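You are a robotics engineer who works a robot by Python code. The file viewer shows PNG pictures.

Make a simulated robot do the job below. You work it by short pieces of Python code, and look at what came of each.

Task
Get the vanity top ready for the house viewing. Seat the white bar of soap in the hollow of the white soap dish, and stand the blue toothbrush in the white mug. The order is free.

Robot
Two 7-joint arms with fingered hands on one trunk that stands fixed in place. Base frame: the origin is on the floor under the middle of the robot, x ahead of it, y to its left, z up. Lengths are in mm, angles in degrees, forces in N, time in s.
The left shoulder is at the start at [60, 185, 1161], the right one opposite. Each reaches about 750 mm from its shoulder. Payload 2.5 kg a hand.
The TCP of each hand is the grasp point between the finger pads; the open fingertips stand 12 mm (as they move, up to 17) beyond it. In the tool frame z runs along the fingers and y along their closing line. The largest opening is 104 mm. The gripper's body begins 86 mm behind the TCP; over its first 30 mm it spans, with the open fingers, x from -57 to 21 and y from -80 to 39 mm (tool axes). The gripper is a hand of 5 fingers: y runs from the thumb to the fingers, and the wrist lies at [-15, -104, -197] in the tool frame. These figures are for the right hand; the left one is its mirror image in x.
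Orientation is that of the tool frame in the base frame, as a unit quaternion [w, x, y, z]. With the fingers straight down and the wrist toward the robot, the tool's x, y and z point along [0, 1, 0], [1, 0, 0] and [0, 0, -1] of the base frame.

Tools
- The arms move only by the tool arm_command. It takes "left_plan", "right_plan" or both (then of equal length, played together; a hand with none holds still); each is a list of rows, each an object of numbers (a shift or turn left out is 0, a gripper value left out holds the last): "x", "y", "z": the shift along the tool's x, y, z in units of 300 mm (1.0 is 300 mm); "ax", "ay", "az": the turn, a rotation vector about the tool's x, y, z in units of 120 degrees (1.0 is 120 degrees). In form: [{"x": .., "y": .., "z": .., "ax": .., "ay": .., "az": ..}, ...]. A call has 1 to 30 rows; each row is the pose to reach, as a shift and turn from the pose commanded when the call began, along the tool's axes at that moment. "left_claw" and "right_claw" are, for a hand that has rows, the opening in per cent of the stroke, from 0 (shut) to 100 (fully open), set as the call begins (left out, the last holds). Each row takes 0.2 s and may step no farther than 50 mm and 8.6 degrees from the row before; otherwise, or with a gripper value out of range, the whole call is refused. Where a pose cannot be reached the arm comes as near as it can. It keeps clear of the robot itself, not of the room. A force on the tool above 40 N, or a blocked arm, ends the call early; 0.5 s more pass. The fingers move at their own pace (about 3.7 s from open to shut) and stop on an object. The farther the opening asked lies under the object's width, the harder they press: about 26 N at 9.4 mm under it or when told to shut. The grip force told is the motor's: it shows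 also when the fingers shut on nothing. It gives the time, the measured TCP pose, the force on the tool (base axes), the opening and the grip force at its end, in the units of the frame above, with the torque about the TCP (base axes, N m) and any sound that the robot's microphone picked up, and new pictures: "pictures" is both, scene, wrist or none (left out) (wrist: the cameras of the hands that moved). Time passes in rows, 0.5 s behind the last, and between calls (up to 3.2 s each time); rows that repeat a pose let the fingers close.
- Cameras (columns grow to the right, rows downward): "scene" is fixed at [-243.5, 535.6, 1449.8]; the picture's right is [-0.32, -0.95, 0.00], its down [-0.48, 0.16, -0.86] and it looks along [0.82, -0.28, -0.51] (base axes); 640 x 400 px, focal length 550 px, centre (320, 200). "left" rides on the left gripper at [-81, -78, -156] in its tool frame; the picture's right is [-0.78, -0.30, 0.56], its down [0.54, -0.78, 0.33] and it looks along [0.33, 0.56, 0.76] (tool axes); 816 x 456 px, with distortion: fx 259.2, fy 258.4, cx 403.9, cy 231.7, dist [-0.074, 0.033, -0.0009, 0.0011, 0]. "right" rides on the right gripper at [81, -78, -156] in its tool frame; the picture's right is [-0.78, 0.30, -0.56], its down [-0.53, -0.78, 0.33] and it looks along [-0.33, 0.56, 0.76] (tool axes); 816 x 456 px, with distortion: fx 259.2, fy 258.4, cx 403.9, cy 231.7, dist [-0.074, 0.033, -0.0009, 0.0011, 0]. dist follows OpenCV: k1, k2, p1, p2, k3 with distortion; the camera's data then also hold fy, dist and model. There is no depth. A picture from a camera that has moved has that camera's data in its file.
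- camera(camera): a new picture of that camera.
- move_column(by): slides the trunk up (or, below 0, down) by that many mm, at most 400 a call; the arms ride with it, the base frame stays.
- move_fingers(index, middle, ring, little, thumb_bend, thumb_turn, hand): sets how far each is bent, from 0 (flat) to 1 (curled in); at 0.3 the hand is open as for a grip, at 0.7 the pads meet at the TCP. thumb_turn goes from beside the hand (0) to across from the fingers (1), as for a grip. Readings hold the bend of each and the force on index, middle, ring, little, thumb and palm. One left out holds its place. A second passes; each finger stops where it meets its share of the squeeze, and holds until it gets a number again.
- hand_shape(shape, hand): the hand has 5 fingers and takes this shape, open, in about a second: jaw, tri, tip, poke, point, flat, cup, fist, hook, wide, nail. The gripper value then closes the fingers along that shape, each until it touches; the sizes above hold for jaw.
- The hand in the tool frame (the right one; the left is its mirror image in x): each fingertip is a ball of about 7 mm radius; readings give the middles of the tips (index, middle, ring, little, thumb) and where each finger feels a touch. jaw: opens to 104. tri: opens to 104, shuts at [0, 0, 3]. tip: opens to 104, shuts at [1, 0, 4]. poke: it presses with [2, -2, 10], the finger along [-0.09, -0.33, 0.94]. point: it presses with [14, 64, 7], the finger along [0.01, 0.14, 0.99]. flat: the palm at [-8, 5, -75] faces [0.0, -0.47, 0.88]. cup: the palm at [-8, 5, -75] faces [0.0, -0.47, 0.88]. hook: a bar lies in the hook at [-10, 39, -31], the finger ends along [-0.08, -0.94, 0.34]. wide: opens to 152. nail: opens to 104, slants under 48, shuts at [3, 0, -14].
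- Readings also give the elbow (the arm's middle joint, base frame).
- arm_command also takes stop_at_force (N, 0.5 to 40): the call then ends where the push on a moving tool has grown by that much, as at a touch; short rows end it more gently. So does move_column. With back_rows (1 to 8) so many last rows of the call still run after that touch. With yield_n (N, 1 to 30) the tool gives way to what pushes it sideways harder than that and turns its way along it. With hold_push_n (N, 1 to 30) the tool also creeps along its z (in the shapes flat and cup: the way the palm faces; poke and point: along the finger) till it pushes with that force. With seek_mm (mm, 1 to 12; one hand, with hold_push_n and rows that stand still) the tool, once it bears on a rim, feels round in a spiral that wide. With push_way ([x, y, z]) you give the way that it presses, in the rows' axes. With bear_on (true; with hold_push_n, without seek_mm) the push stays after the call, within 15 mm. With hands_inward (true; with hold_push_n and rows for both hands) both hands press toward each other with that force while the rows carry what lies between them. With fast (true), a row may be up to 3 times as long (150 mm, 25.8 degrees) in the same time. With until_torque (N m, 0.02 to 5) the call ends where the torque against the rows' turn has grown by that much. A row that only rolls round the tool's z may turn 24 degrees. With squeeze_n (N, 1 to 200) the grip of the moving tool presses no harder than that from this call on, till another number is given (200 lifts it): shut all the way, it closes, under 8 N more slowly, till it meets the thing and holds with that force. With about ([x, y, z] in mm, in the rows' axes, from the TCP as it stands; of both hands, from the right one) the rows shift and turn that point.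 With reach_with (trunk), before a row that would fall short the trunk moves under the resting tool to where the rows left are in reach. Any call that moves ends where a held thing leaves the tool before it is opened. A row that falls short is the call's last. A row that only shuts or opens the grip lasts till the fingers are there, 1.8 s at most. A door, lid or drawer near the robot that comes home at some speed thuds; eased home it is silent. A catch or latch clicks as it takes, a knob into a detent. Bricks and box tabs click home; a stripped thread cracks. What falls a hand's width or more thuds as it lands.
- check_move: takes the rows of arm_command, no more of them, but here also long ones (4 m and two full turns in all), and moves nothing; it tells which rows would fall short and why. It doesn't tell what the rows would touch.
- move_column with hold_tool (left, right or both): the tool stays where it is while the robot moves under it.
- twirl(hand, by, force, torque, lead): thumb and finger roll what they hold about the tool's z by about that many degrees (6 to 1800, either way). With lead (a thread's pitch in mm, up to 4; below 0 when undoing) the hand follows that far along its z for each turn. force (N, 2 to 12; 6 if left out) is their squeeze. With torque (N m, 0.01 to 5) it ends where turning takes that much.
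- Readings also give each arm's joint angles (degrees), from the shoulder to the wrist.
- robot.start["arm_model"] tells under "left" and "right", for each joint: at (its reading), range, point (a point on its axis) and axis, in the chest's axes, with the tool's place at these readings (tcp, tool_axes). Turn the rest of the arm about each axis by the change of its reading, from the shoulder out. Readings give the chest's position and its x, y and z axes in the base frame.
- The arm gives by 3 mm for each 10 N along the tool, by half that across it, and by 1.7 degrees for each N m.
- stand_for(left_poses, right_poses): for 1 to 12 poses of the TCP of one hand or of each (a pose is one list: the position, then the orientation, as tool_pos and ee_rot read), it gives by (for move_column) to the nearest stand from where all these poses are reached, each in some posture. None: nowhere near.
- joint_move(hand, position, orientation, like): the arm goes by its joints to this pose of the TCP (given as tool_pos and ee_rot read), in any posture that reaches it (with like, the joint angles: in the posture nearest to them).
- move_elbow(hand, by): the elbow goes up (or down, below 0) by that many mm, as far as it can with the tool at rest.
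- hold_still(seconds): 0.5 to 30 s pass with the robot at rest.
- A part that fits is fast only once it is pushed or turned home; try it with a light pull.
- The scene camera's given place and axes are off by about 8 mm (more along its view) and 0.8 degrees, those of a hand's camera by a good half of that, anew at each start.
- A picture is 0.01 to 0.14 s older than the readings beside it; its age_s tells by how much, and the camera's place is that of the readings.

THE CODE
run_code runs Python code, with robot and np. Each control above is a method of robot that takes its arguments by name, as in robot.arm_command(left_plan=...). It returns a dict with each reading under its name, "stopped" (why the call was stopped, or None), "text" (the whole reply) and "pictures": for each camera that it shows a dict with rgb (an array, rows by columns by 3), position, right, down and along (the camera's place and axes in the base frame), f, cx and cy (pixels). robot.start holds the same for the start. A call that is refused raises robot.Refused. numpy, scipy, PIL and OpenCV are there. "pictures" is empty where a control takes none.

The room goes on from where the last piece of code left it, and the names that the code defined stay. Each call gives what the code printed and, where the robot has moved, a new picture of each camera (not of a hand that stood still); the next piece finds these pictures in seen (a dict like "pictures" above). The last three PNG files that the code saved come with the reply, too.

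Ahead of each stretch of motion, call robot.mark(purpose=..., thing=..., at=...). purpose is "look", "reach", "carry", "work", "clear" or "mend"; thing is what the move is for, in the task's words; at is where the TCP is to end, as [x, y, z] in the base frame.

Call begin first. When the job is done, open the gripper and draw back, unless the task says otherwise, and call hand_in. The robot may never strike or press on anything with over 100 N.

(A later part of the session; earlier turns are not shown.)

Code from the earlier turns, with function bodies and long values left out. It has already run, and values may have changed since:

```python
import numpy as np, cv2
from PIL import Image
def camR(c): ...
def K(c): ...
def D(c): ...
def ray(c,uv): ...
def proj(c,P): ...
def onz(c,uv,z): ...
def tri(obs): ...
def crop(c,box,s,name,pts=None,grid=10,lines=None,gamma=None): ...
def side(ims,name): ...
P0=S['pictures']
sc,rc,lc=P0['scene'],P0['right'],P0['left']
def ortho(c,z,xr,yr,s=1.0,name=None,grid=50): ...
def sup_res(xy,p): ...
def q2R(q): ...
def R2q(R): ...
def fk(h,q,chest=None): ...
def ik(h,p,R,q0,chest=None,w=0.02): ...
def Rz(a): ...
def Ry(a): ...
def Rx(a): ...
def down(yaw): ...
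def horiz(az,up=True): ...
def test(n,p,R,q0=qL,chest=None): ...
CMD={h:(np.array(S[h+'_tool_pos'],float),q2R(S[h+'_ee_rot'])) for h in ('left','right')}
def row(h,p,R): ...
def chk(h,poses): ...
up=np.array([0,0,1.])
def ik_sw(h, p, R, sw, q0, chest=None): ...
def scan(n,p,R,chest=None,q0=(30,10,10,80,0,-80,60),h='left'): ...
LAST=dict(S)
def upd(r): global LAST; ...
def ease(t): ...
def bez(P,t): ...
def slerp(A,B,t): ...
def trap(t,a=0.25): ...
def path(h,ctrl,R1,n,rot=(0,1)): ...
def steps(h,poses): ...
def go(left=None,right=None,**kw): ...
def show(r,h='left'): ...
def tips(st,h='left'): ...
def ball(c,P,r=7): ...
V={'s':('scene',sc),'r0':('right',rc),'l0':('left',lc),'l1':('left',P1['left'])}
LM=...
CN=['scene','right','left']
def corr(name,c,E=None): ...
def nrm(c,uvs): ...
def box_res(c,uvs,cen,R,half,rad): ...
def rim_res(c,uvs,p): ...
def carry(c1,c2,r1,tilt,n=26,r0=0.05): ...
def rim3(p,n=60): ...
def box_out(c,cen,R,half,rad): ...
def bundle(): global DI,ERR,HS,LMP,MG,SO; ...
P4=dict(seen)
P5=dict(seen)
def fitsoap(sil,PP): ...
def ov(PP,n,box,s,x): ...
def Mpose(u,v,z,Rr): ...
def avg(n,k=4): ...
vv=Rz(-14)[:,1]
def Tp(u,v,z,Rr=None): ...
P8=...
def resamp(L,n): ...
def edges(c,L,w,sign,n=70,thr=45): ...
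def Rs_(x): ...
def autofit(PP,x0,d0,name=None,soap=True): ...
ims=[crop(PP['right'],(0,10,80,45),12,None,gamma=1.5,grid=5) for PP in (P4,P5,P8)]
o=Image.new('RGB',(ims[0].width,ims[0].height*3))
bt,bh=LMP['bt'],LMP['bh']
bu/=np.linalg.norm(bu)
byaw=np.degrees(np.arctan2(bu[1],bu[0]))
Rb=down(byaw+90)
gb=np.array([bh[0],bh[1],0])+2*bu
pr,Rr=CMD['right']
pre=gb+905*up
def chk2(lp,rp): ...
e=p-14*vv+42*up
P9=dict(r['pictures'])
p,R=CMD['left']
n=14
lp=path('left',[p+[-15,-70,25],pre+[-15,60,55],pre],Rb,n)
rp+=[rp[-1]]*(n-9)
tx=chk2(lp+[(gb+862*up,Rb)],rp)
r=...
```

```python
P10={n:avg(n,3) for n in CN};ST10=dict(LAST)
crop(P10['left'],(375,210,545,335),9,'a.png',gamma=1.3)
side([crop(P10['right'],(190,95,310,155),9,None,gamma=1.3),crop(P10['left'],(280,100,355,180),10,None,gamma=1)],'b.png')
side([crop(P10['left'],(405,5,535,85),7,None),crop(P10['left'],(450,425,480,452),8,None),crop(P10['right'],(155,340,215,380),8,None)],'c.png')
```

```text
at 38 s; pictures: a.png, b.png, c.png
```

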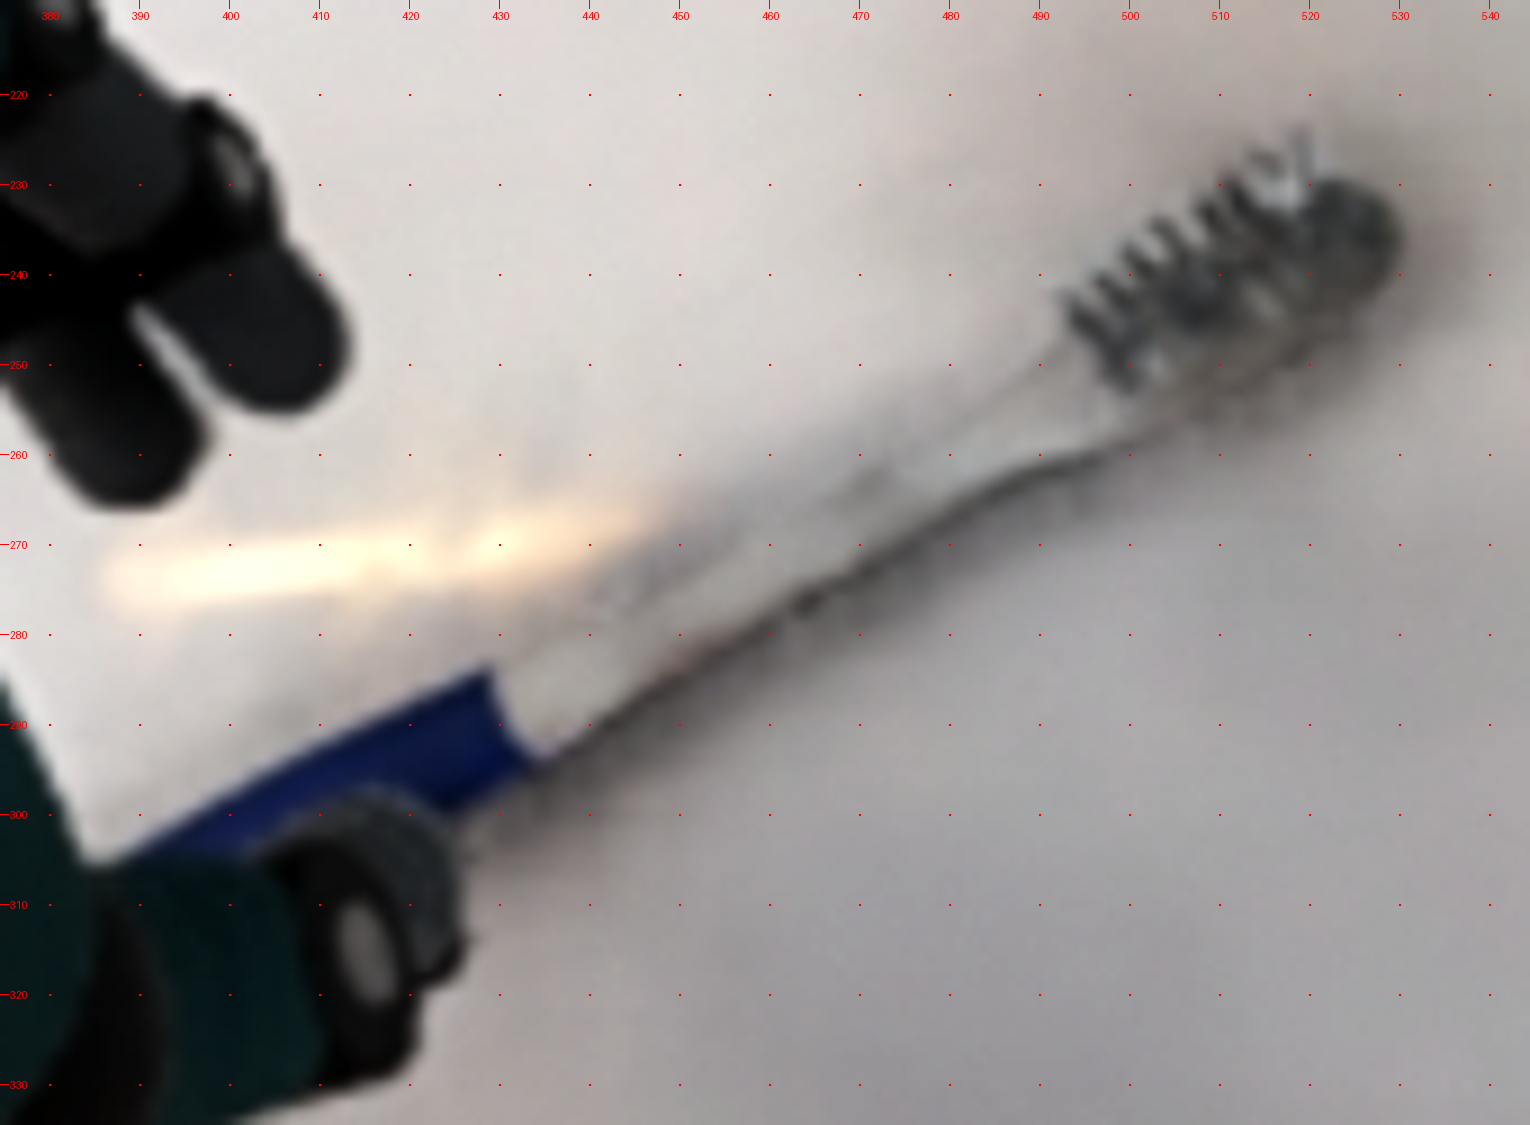

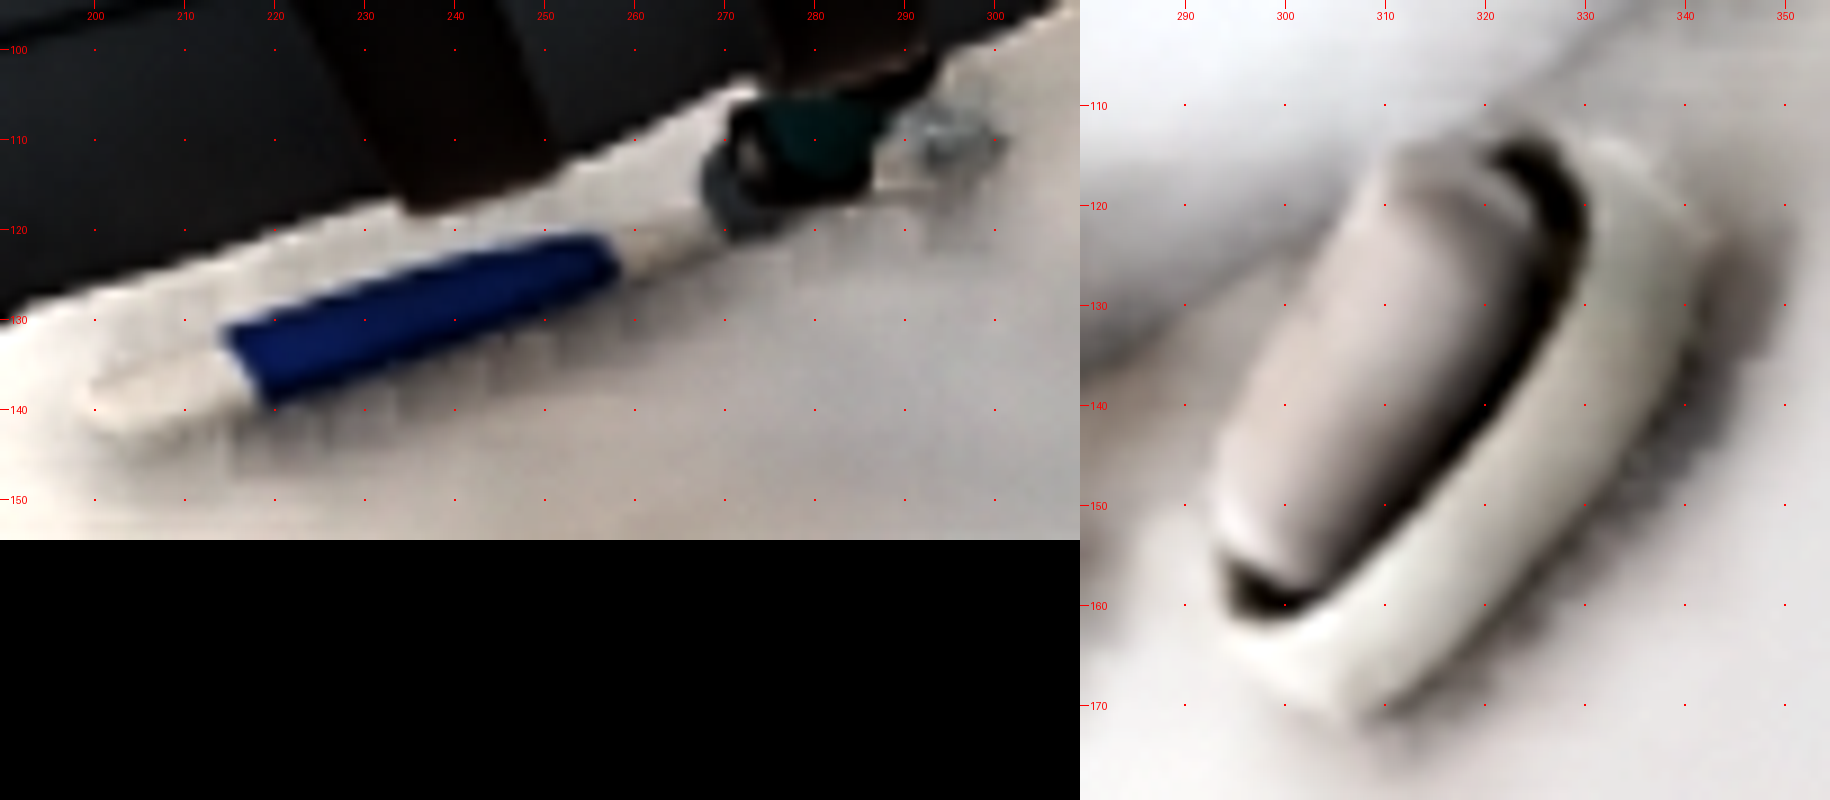

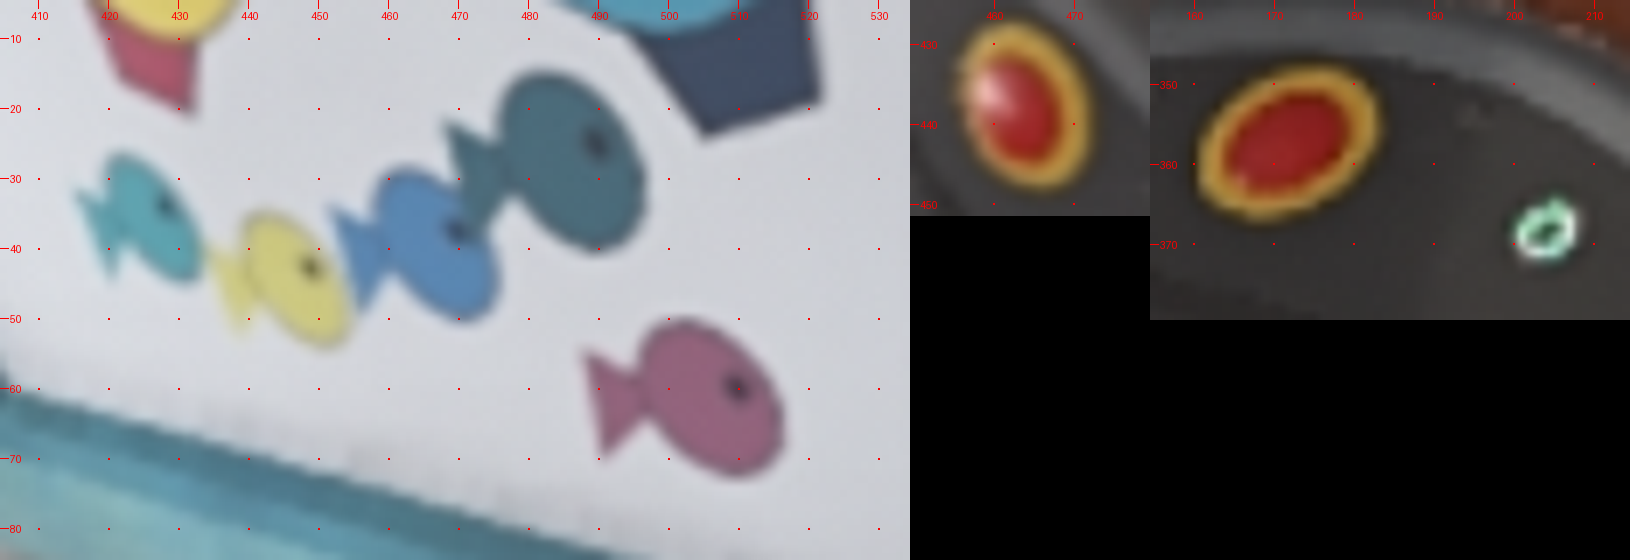

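```python
V['l10']=('left',P10['left']);V['r10']=('right',P10['right'])
LM['bh']={'s':(394.7,229),'r0':(320.3,230.6),'l0':(601,60.8),'l10':(432.2,288.7),'r10':(257,123.3)}
LM['bt']={'s':(399,250),'r0':(284.7,256.3),'l0':(617.5,95),'r10':(216.8,135.3)}
LM['_tail']={'r0':(270.3,267.2),'r10':(200,140),'l0':(625,109.5),'s':(400.5,259)}
LM['peye']['l10']=(509.7,59.8);LM['teye']['l10']=(428.2,34);LM['y2eye']['l10']=(448.8,42.8);LM['estop']['l10']=(463.6,437.5);LM['estop']['r10']=(171.8,357.1);LM['green']['r10']=(204,368.3)
bundle()
c=corr('left',P10['left']);bt,bh=LMP['bt'],LMP['bh'];bu=(bh-bt)*[1,1,0];bu/=np.linalg.norm(bu);bv=np.cross(up,bu);print(np.degrees(np.arctan2(bu[1],bu[0])))
print(proj(c,bh),onz(c,(432.2,288.7),bh[2]))
def onplane(c,uv,P,n):
    o,d=ray(c,uv);return o+d*((P-o)@n)/(d@n)
for uv in [(432.2,288.7),(447,280.5),(462,272.5),(477,263),(495,253),(527,233)]:
    Q=onplane(c,uv,bh,bv);print(uv,Q,(Q-LMP['_tail'])@bu)
side([ortho(corr(n,PP[n]),bh[2],(460,660),(60,160),5,grid=10) for PP,n in ((P0,'right'),(P10,'left'),(P10,'right'))],'a.png')
```

```text
[[ -0.08 -10.99  10.31  -0.47   0.09   0.69]
 [  3.96  -0.59  -9.2   -0.02  -0.18   0.46]
 [  1.23  -0.38  -4.66  -0.3   -0.19   0.45]] 
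soap [382.42 253.96 866.4   11.01  36.67  24.    14.34  11.79] [0.48 0.41 2.01 0.69 0.39 0.39 0.69 1.04] 
dish [588.78 446.73 -15.7   45.79  37.78   2.55 876.21] [0.61 0.51 1.63 0.47 0.43 0.12 1.99] 
mug [478.39 607.54 965.34  34.81] [0.73 0.92 1.8  0.28] 
held [590.24 447.83 920.98 -17.34] [0.59 0.58 2.03 1.11] 
rms 0.6040159734940168 2.273522736862442
{'estop': array([161.9,  49.5, 231.7]), 'green': array([162.5, -38.9, 234.1]), 'bh': array([556.7, 107.9, 858.1]), 'bt': array([491.7, 132.6, 858.1]), '_tail': array([467.9, 141.2, 857.1])}
-20.767378397410678
[[432.3 288.9]] [556.8 108.1 858.1]
(432.2, 288.7) [557.  107.9 858.7] 95.1549825616039
(447, 280.5) [571.6 102.3 857.9] 110.85086252722066
(462, 272.5) [585.6  97.  856.5] 125.80821463067856
(477, 263) [600.2  91.4 858. ] 141.45520307216964
(495, 253) [616.   85.5 857. ] 158.26419459248442
(527, 233) [643.3  75.1 859. ] 187.49690074442051
at 38 s; pictures: a.png
```

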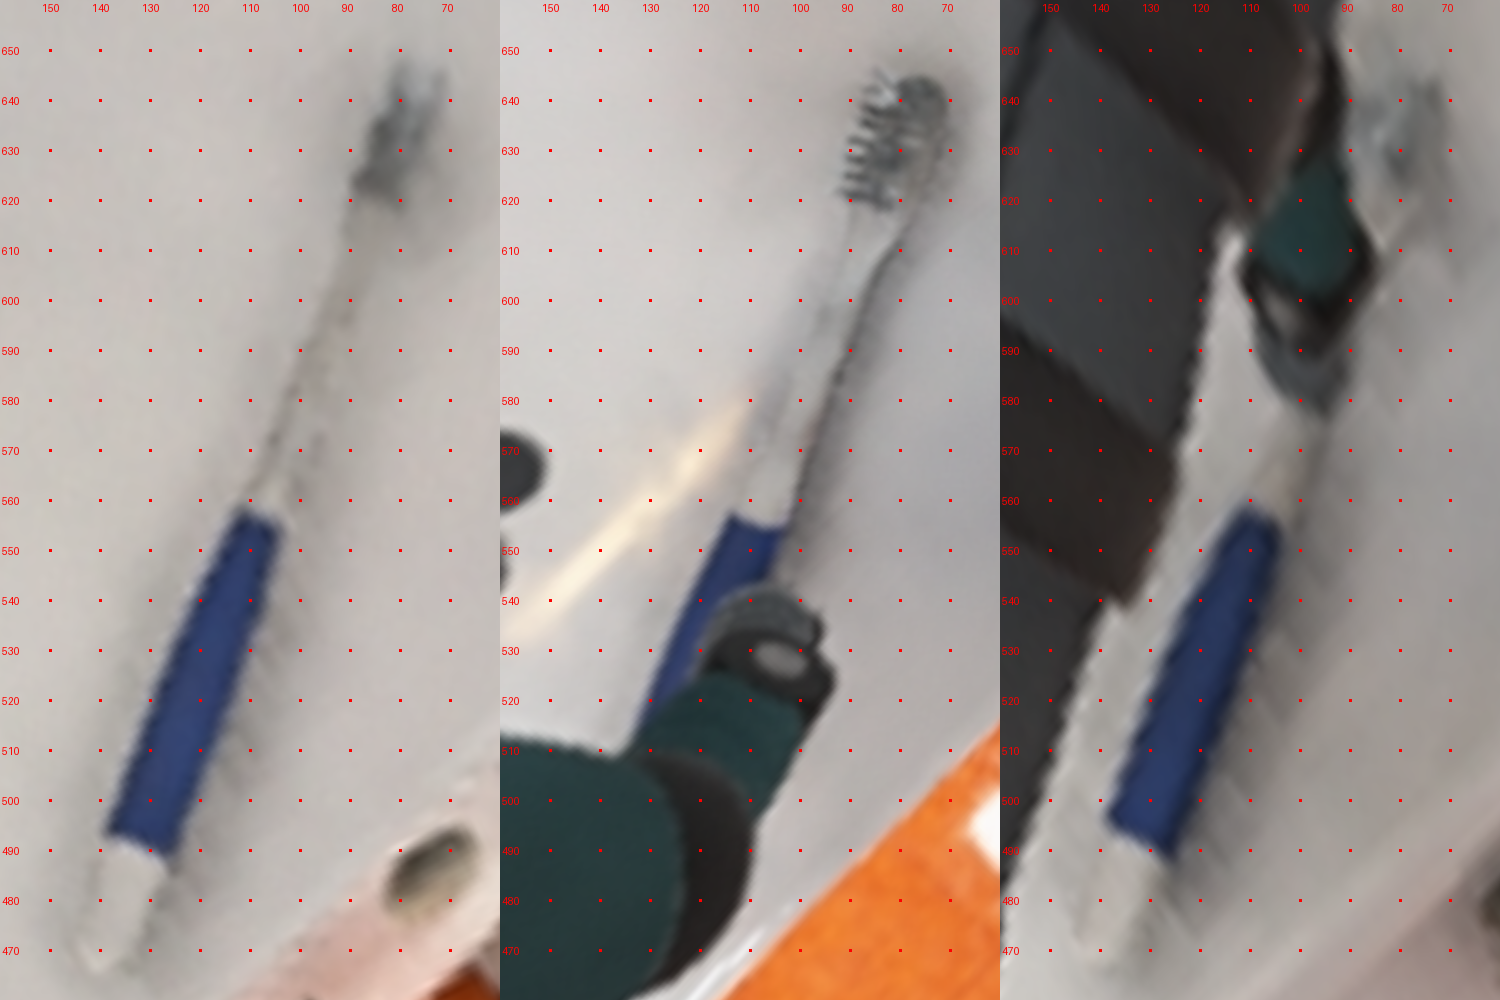

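```python
Rb=down(-20.8+90);gb=np.array([bh[0],bh[1],0])+1*bu
p,R=CMD['left']
robot.mark(purpose='reach',thing='blue toothbrush',at=(gb+865*up).tolist())
zs=[901.5,896.5,891.5,886.5,881.5,877,873.5,871,869,867.5,866,864.5,863,861.5,860]
pp=[(np.r_[(p+(gb-p)*min(1,(i+1)/4))[:2],z],slerp(R,Rb,min(1,(i+1)/4))) for i,z in enumerate(zs)]
tx=chk('left',pp);print(tx[:80])
if tx.startswith('every'): r=go(left=pp,left_claw=24,stop_at_force=2.5)
```

```text
every row is in reach
left fingertips at the last pose, as now bent (base frame)
stopped stopped in row 15 (left hand): the force on the tool changed by as much as was asked; the commanded pose now lies on the row's line, as far along as the tool got t 42.0
left_tool_pos: [559.9, 108.8, 862.9]
left_ee_rot: [-0.001, 0.182, 0.983, 0.0]
left_force: [-0.8, 0.4, 0.8]
left_moment: [0.02, 0.05, -0.01]
left_finger_gap: 25.6
left_finger_force: 0.0
left_shape: tri
left_bend: [0.6, 0.61, 0.95, 0.96, 0.6, 1.0]
left_finger forces: [0.1, 0.0, 0.0, 0.0, 0.0, 0.0]
left_fingertips: [[-9.5, 18.8, 4.4], [8.8, 19.5, 3.0], [25.6, -8.0, -55.0], [35.5, -7.9, -62.1], [-0.2, -21.1, 3.1]]
left_joint angles: [59.5, -0.6, -49.7, 54.1, 4.3, -108.2, 99.3]
left_elbow: [296.5, 169.4, 1033.0]
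left joints allow a turn about the tool's z of: [160.0, -20.0]
trunk travel left (down, up): [-717.0, 133.0]
chest position: [4.4, -1.1, 1162.2]
stopped in row 15 (left hand): the force on the tool changed by as much as was asked; the commanded pose now lies on the row's line, as far along as the tool got
at 42 s; pictures: scene, left
```

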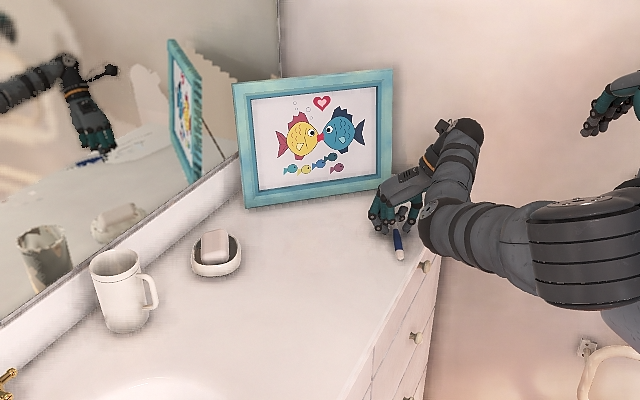

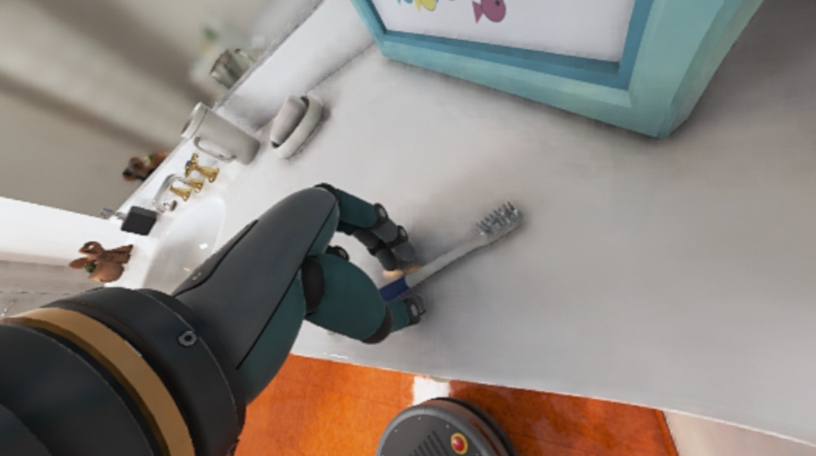

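```python
P11=dict(seen);p,R=CMD['left'];e=p-1.3*bv
robot.mark(purpose='reach',thing='blue toothbrush',at=e.tolist())
r=go(left=[(e,R)]*7,left_claw=0,squeeze_n=8,hold_push_n=2)
P12={n:avg(n,2) for n in CN}
side([crop(P11['left'],(360,195,535,335),5,None,gamma=.8),crop(P12['left'],(360,195,535,335),5,None,gamma=.8)],'a.png')
```

```text
stopped None t 43.7
left_tool_pos: [558.3, 106.5, 863.4]
left_ee_rot: [-0.001, 0.18, 0.984, 0.002]
left_force: [0.3, -1.1, 2.3]
left_mean force: [0.17, -0.1, 2.02]
left_moment: [0.02, 0.02, 0.03]
left_finger_gap: 4.6
left_finger_force: 4.6
left_shape: tri
left_bend: [0.68, 0.69, 0.98, 0.99, 0.68, 1.0]
left_finger forces: [3.6, 1.3, 0.0, 0.0, 5.3, 0.0]
left_fingertips: [[-9.2, 7.9, 5.2], [7.9, 8.6, 3.4], [25.2, -7.1, -59.3], [35.7, -7.9, -65.8], [0.3, -11.5, 2.9]]
left_touch: [[-8.6, 4.1, 7.2], [8.8, 4.4, 6.0], -, -, [0.9, -6.8, 6.5]]
left_joint angles: [59.5, -0.9, -49.7, 54.0, 4.2, -108.2, 99.4]
left_elbow: [300.3, 166.7, 1033.1]
left joints allow a turn about the tool's z of: [160.0, -20.0]
trunk travel left (down, up): [-717.0, 133.0]
chest position: [4.1, -1.3, 1162.2]
at 44 s; pictures: scene, left, a.png
```

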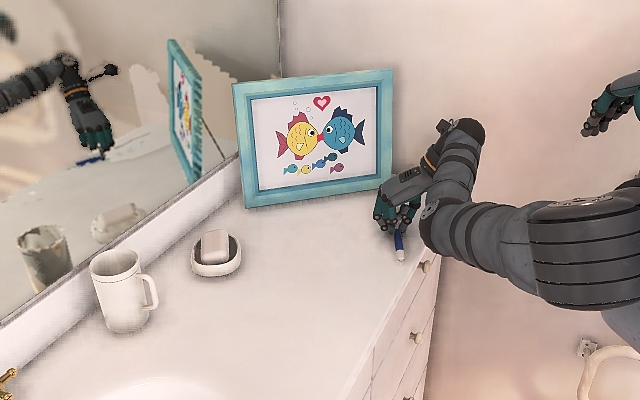

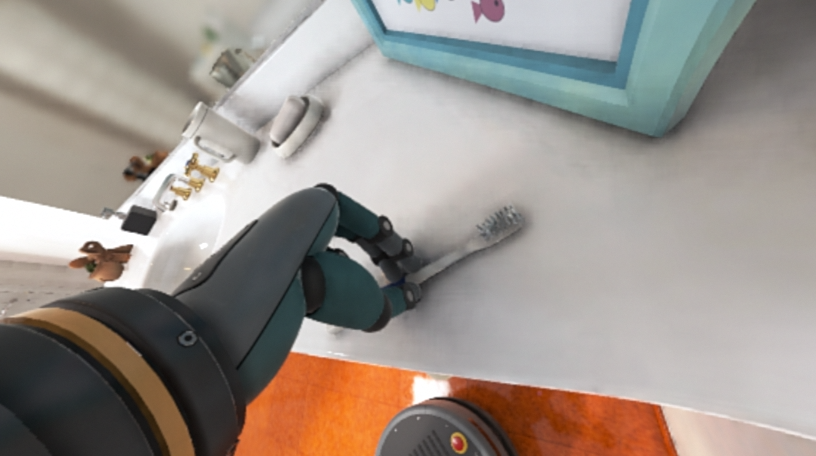

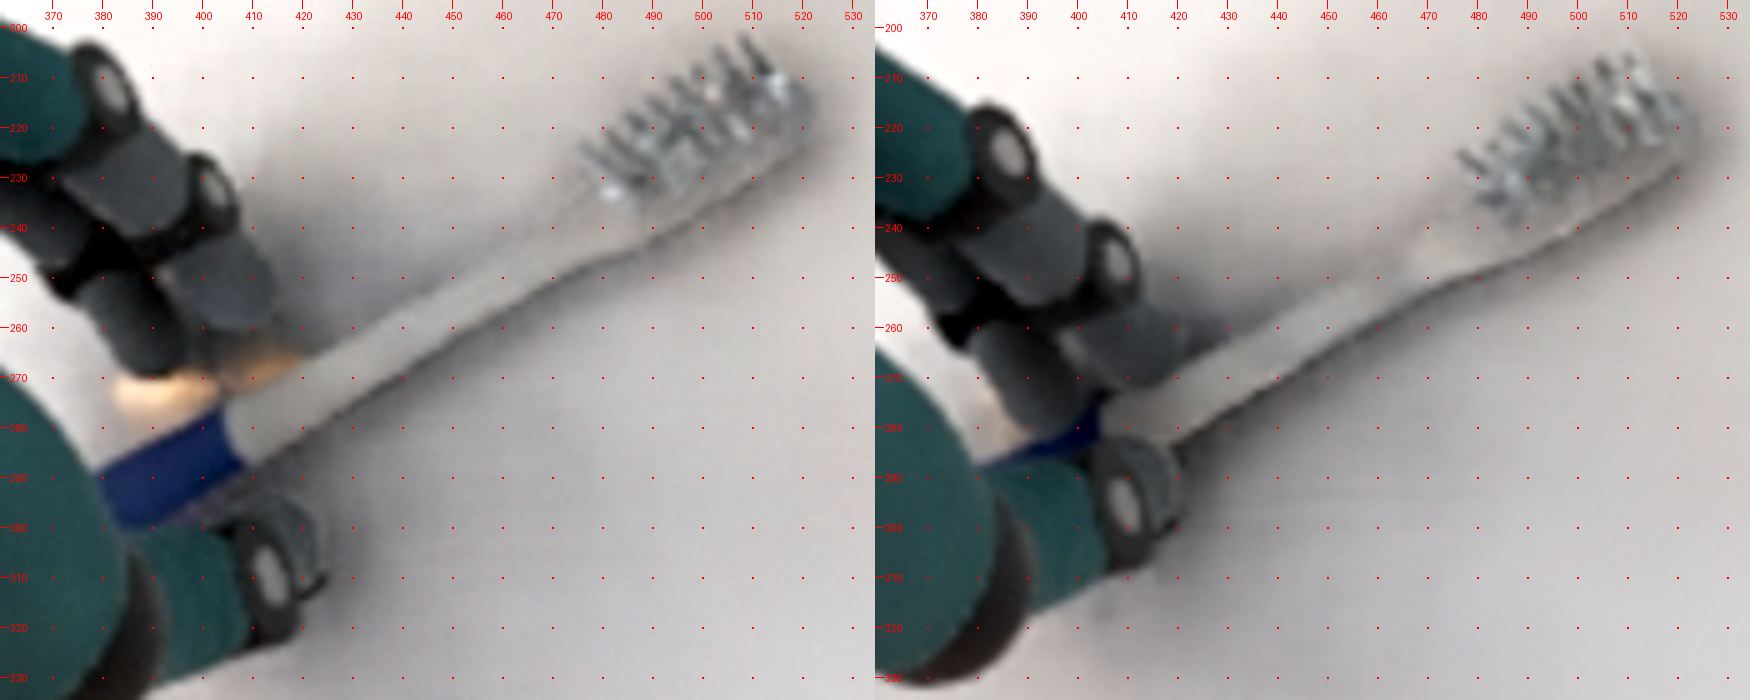

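```python
ST12=dict(LAST);p,R=CMD['left'];e=p+34*up
robot.mark(purpose='carry',thing='blue toothbrush',at=e.tolist())
r=go(left=[(p+d*up,R) for d in (2,6,12,19,27,34)])
P13={n:avg(n,2) for n in CN}
side([crop(P13['left'],(310,195,535,345),4,None,gamma=.8),crop(P13['right'],(180,80,320,160),6,None,gamma=.8)],'a.png')
```

```text
stopped stopped in row 5 (left hand): the held thing left the tool; the commanded pose is now the measured one t 44.8
left_tool_pos: [559.2, 108.5, 880.1]
left_ee_rot: [-0.001, 0.182, 0.983, 0.002]
left_force: [0.5, 0.4, 0.5]
left_moment: [-0.01, 0.02, -0.03]
left_finger_gap: 0.0
left_finger_force: 1.6
left_shape: tri
left_bend: [0.7, 0.71, 0.97, 0.97, 0.7, 1.0]
left_finger forces: [0.1, 0.1, 0.0, 0.1, 0.0, 0.0]
left_fingertips: [[-9.2, 4.0, 4.4], [8.8, 5.6, 3.0], [25.0, -7.3, -58.1], [36.2, -7.9, -63.8], [0.1, -5.9, 3.6]]
left_joint angles: [60.8, -0.4, -48.9, 56.0, 4.4, -110.9, 98.2]
left_elbow: [301.7, 169.7, 1044.4]
left joints allow a turn about the tool's z of: [160.0, -20.0]
trunk travel left (down, up): [-717.0, 133.0]
chest position: [4.3, -1.1, 1162.2]
stopped in row 5 (left hand): the held thing left the tool; the commanded pose is now the measured one
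at 45 s; pictures: scene, left, a.png
```

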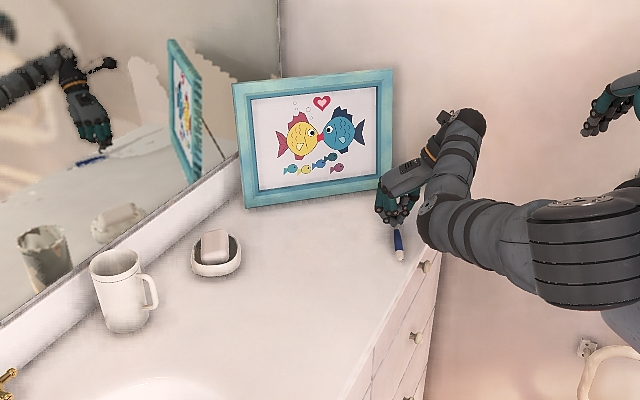

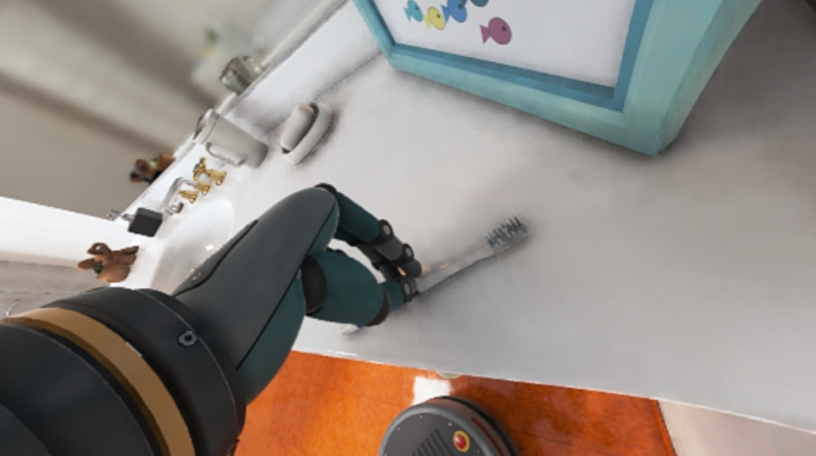

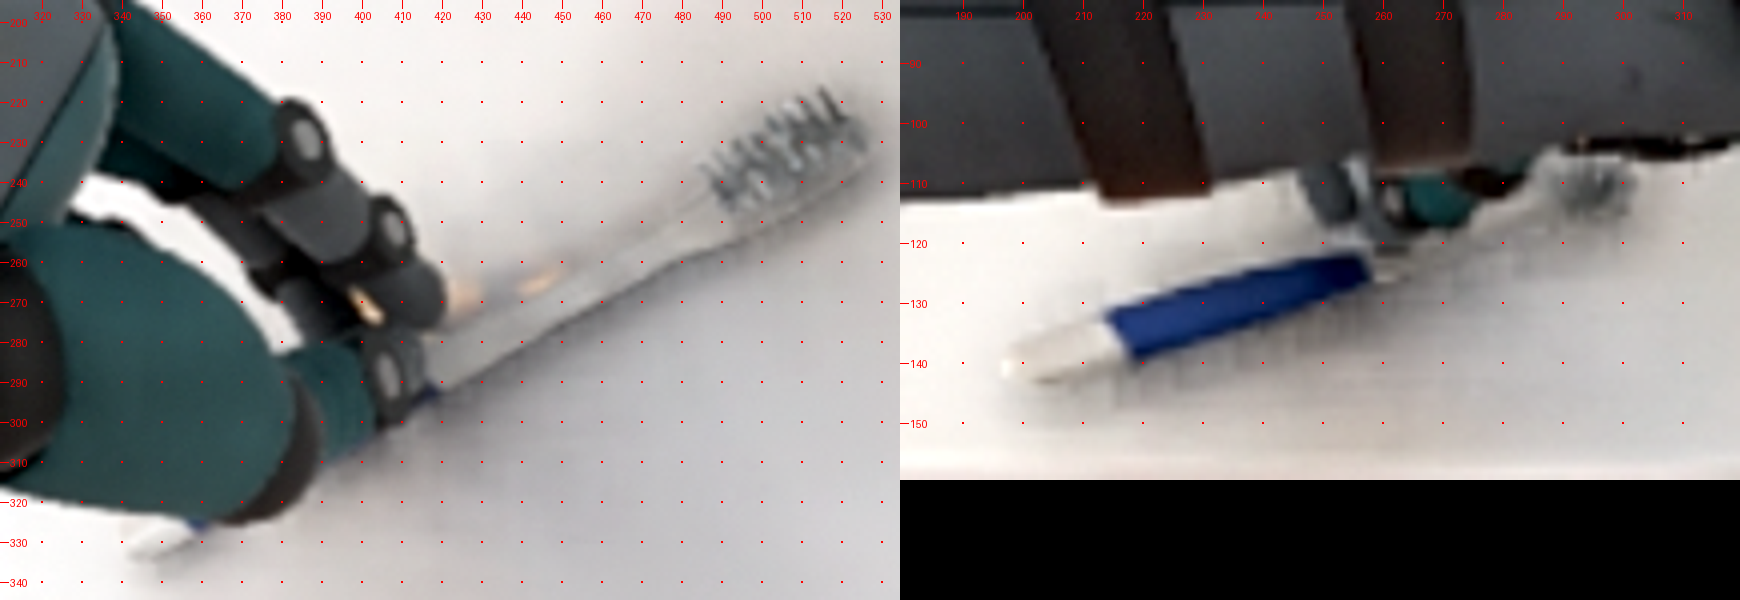

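```python
p,R=CMD['left']
robot.mark(purpose='mend',thing='blue toothbrush',at=p.tolist())
r=upd(robot.hand_shape(shape='nail',hand='left'));show(r)
P14={n:avg(n,2) for n in CN};ST14=dict(LAST)
side([ortho(corr(n,PP[n]),bh[2],(460,660),(60,160),5,grid=10) for PP,n in ((P10,'left'),(P14,'left'),(P14,'right'))],'a.png')
crop(P14['scene'],(350,140,450,270),8,'b.png',gamma=.6,pts=proj(corr('scene',sc),tips(ST14)))
for s in (105,115,125,135):
    g=np.array([bh[0],bh[1],840])+(s-95-3)*bu;print(s,chk('left',[(g,Rb),(g+50*up,Rb)]).split('\n')[0])
```

```text
stopped None t 45.7
left_tool_pos: [559.3, 108.5, 879.8]
left_ee_rot: [-0.001, 0.182, 0.983, 0.003]
left_force: [-0.4, -0.1, -0.7]
left_moment: [-0.02, 0.03, -0.01]
left_finger_gap: 90.5
left_finger_force: 0.1
left_shape: nail
left_bend: [0.35, 0.91, 0.95, 0.96, 0.35, 0.98]
left_finger forces: [0.0, 0.0, 0.0, 0.0, 0.1, 0.0]
left_fingertips: [[-1.0, 51.9, 3.7], [9.1, -5.2, -43.7], [24.1, -6.7, -56.0], [35.8, -7.2, -62.1], [-0.1, -56.4, 1.8]]
left_joint angles: [60.9, -0.5, -49.0, 55.9, 4.4, -110.9, 98.2]
left_elbow: [301.7, 169.7, 1044.4]
trunk travel left (down, up): [-717.0, 133.0]
chest position: [4.4, -1.1, 1162.2]
105 every row is in reach
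115 every row is in reach
125 every row is in reach
135 every row is in reach
at 49 s; pictures: scene, left, a.png, b.png
```

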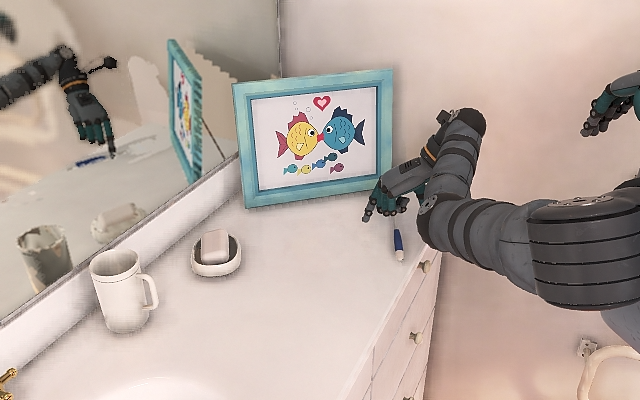

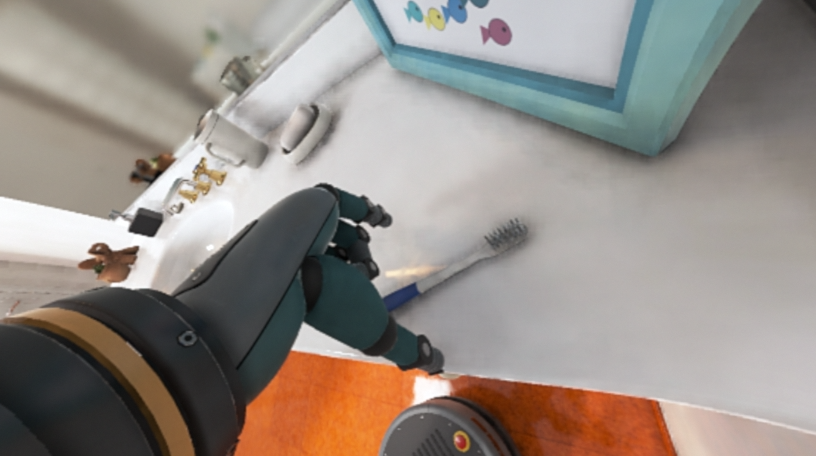

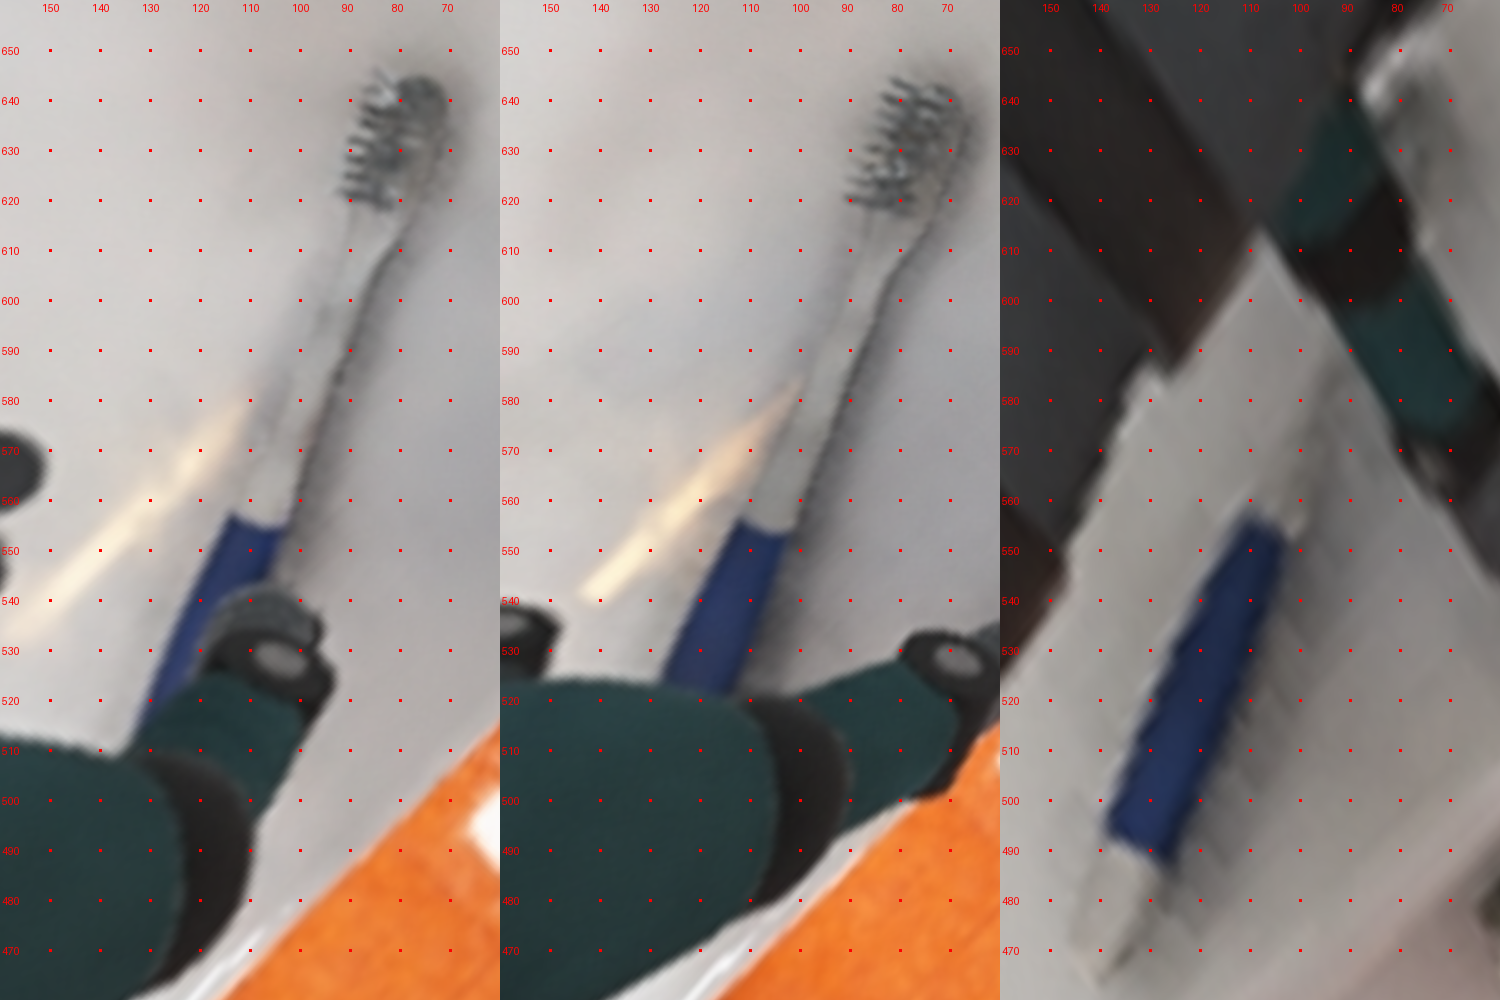

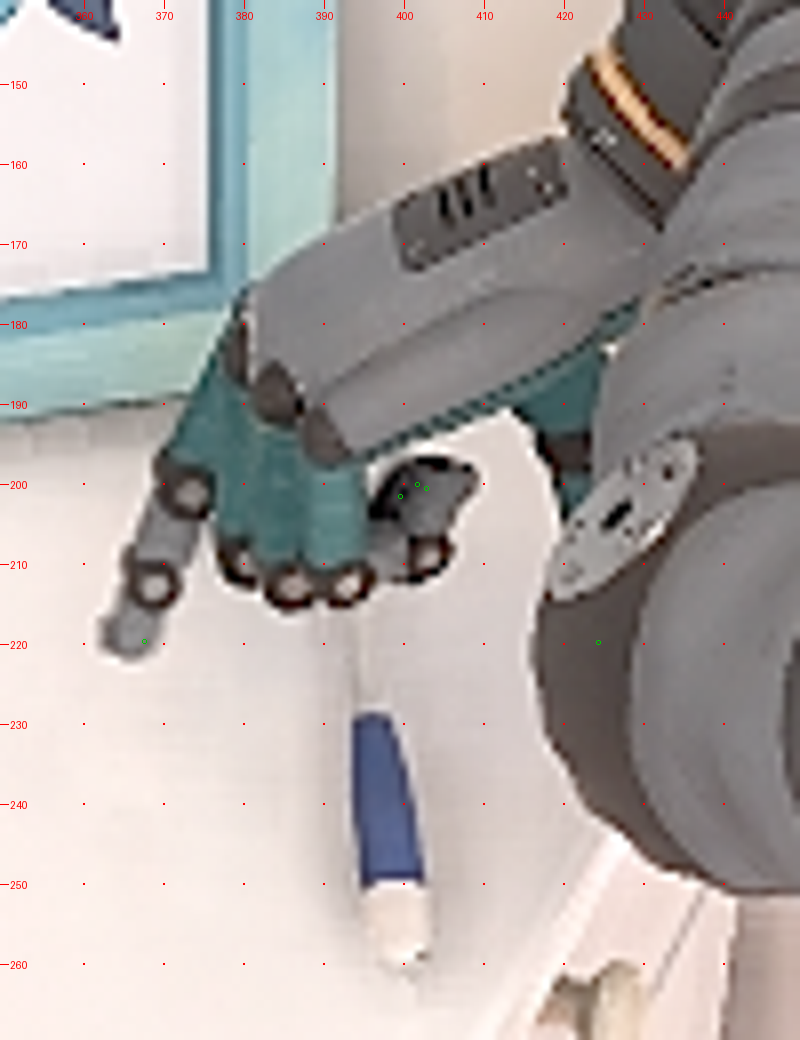

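```python
p,R=CMD['left'];c=corr('scene',sc)
for nme,uv,x in [('litPIP',(392.5,212.5),46),('litDIP',(403,209),43),('ringPIP',(385.5,212.5),33),('litMCP',(390,194),50),('idx tip',(365.5,218.5),-1)]:
    print(nme,R.T@(onplane(c,uv,p+R[:,0]*x,R[:,0])-p))
bh2=np.array([555.3,106.8,0]);bu=Rz(-21.8)[:,0];bv=Rz(-21.8)[:,1];Rb=down(-21.8+90)
sg=113;gp=bh2+(sg-95)*bu;gb=gp-2.5*bu
robot.mark(purpose='mend',thing='blue toothbrush',at=(gb+843*up).tolist())
pp=path('left',[gb+875*up,gb+866*up],Rb,12)
r=go(left=pp,left_claw=22)
P15={n:avg(n,2) for n in CN};ST15=dict(LAST);T=tips(ST15);print(T[[0,4]],(T[[0,4]]-gp)@bv,(T[[0,4]]-gp)@bu)
side([crop(P15['left'],(330,180,535,345),5,None,gamma=.7),crop(P15['scene'],(350,160,450,270),8,None,gamma=.6)],'a.png')
```

```text
litPIP [ 46.   11.  -42.7]
litDIP [ 43.   -7.8 -48.5]
ringPIP [ 33.   22.2 -34.4]
litMCP [ 50.   18.3 -83.6]
idx tip [-1.  56.   1.1]
stopped None t 53.7
left_tool_pos: [569.0, 99.4, 867.9]
left_ee_rot: [-0.002, 0.186, 0.983, -0.003]
left_force: [-0.7, 1.3, 0.0]
left_moment: [0.03, 0.02, -0.04]
left_finger_gap: 24.1
left_finger_force: 0.0
left_shape: nail
left_bend: [0.72, 0.93, 0.95, 0.96, 0.5, 1.0]
left_finger forces: [0.0, 0.0, 0.0, 0.0, 0.0, 0.0]
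left_fingertips: [[-2.7, 19.0, -14.4], [9.9, -5.1, -47.4], [24.7, -6.9, -54.4], [37.2, -7.7, -61.5], [-1.9, -19.8, -14.8]]
left_joint angles: [64.4, -1.6, -55.8, 48.0, 11.8, -105.0, 101.4]
left_elbow: [308.7, 161.0, 1055.4]
left joints allow a turn about the tool's z of: [150.0, -10.0]
trunk travel left (down, up): [-717.0, 133.0]
chest position: [5.1, -0.6, 1162.8]
[[578.5 116.2 882.2]
 [563.6  80.4 882.8]] [ 17.3 -21.5] [ 0.1 -0.5]
at 54 s; pictures: scene, left, a.png
```

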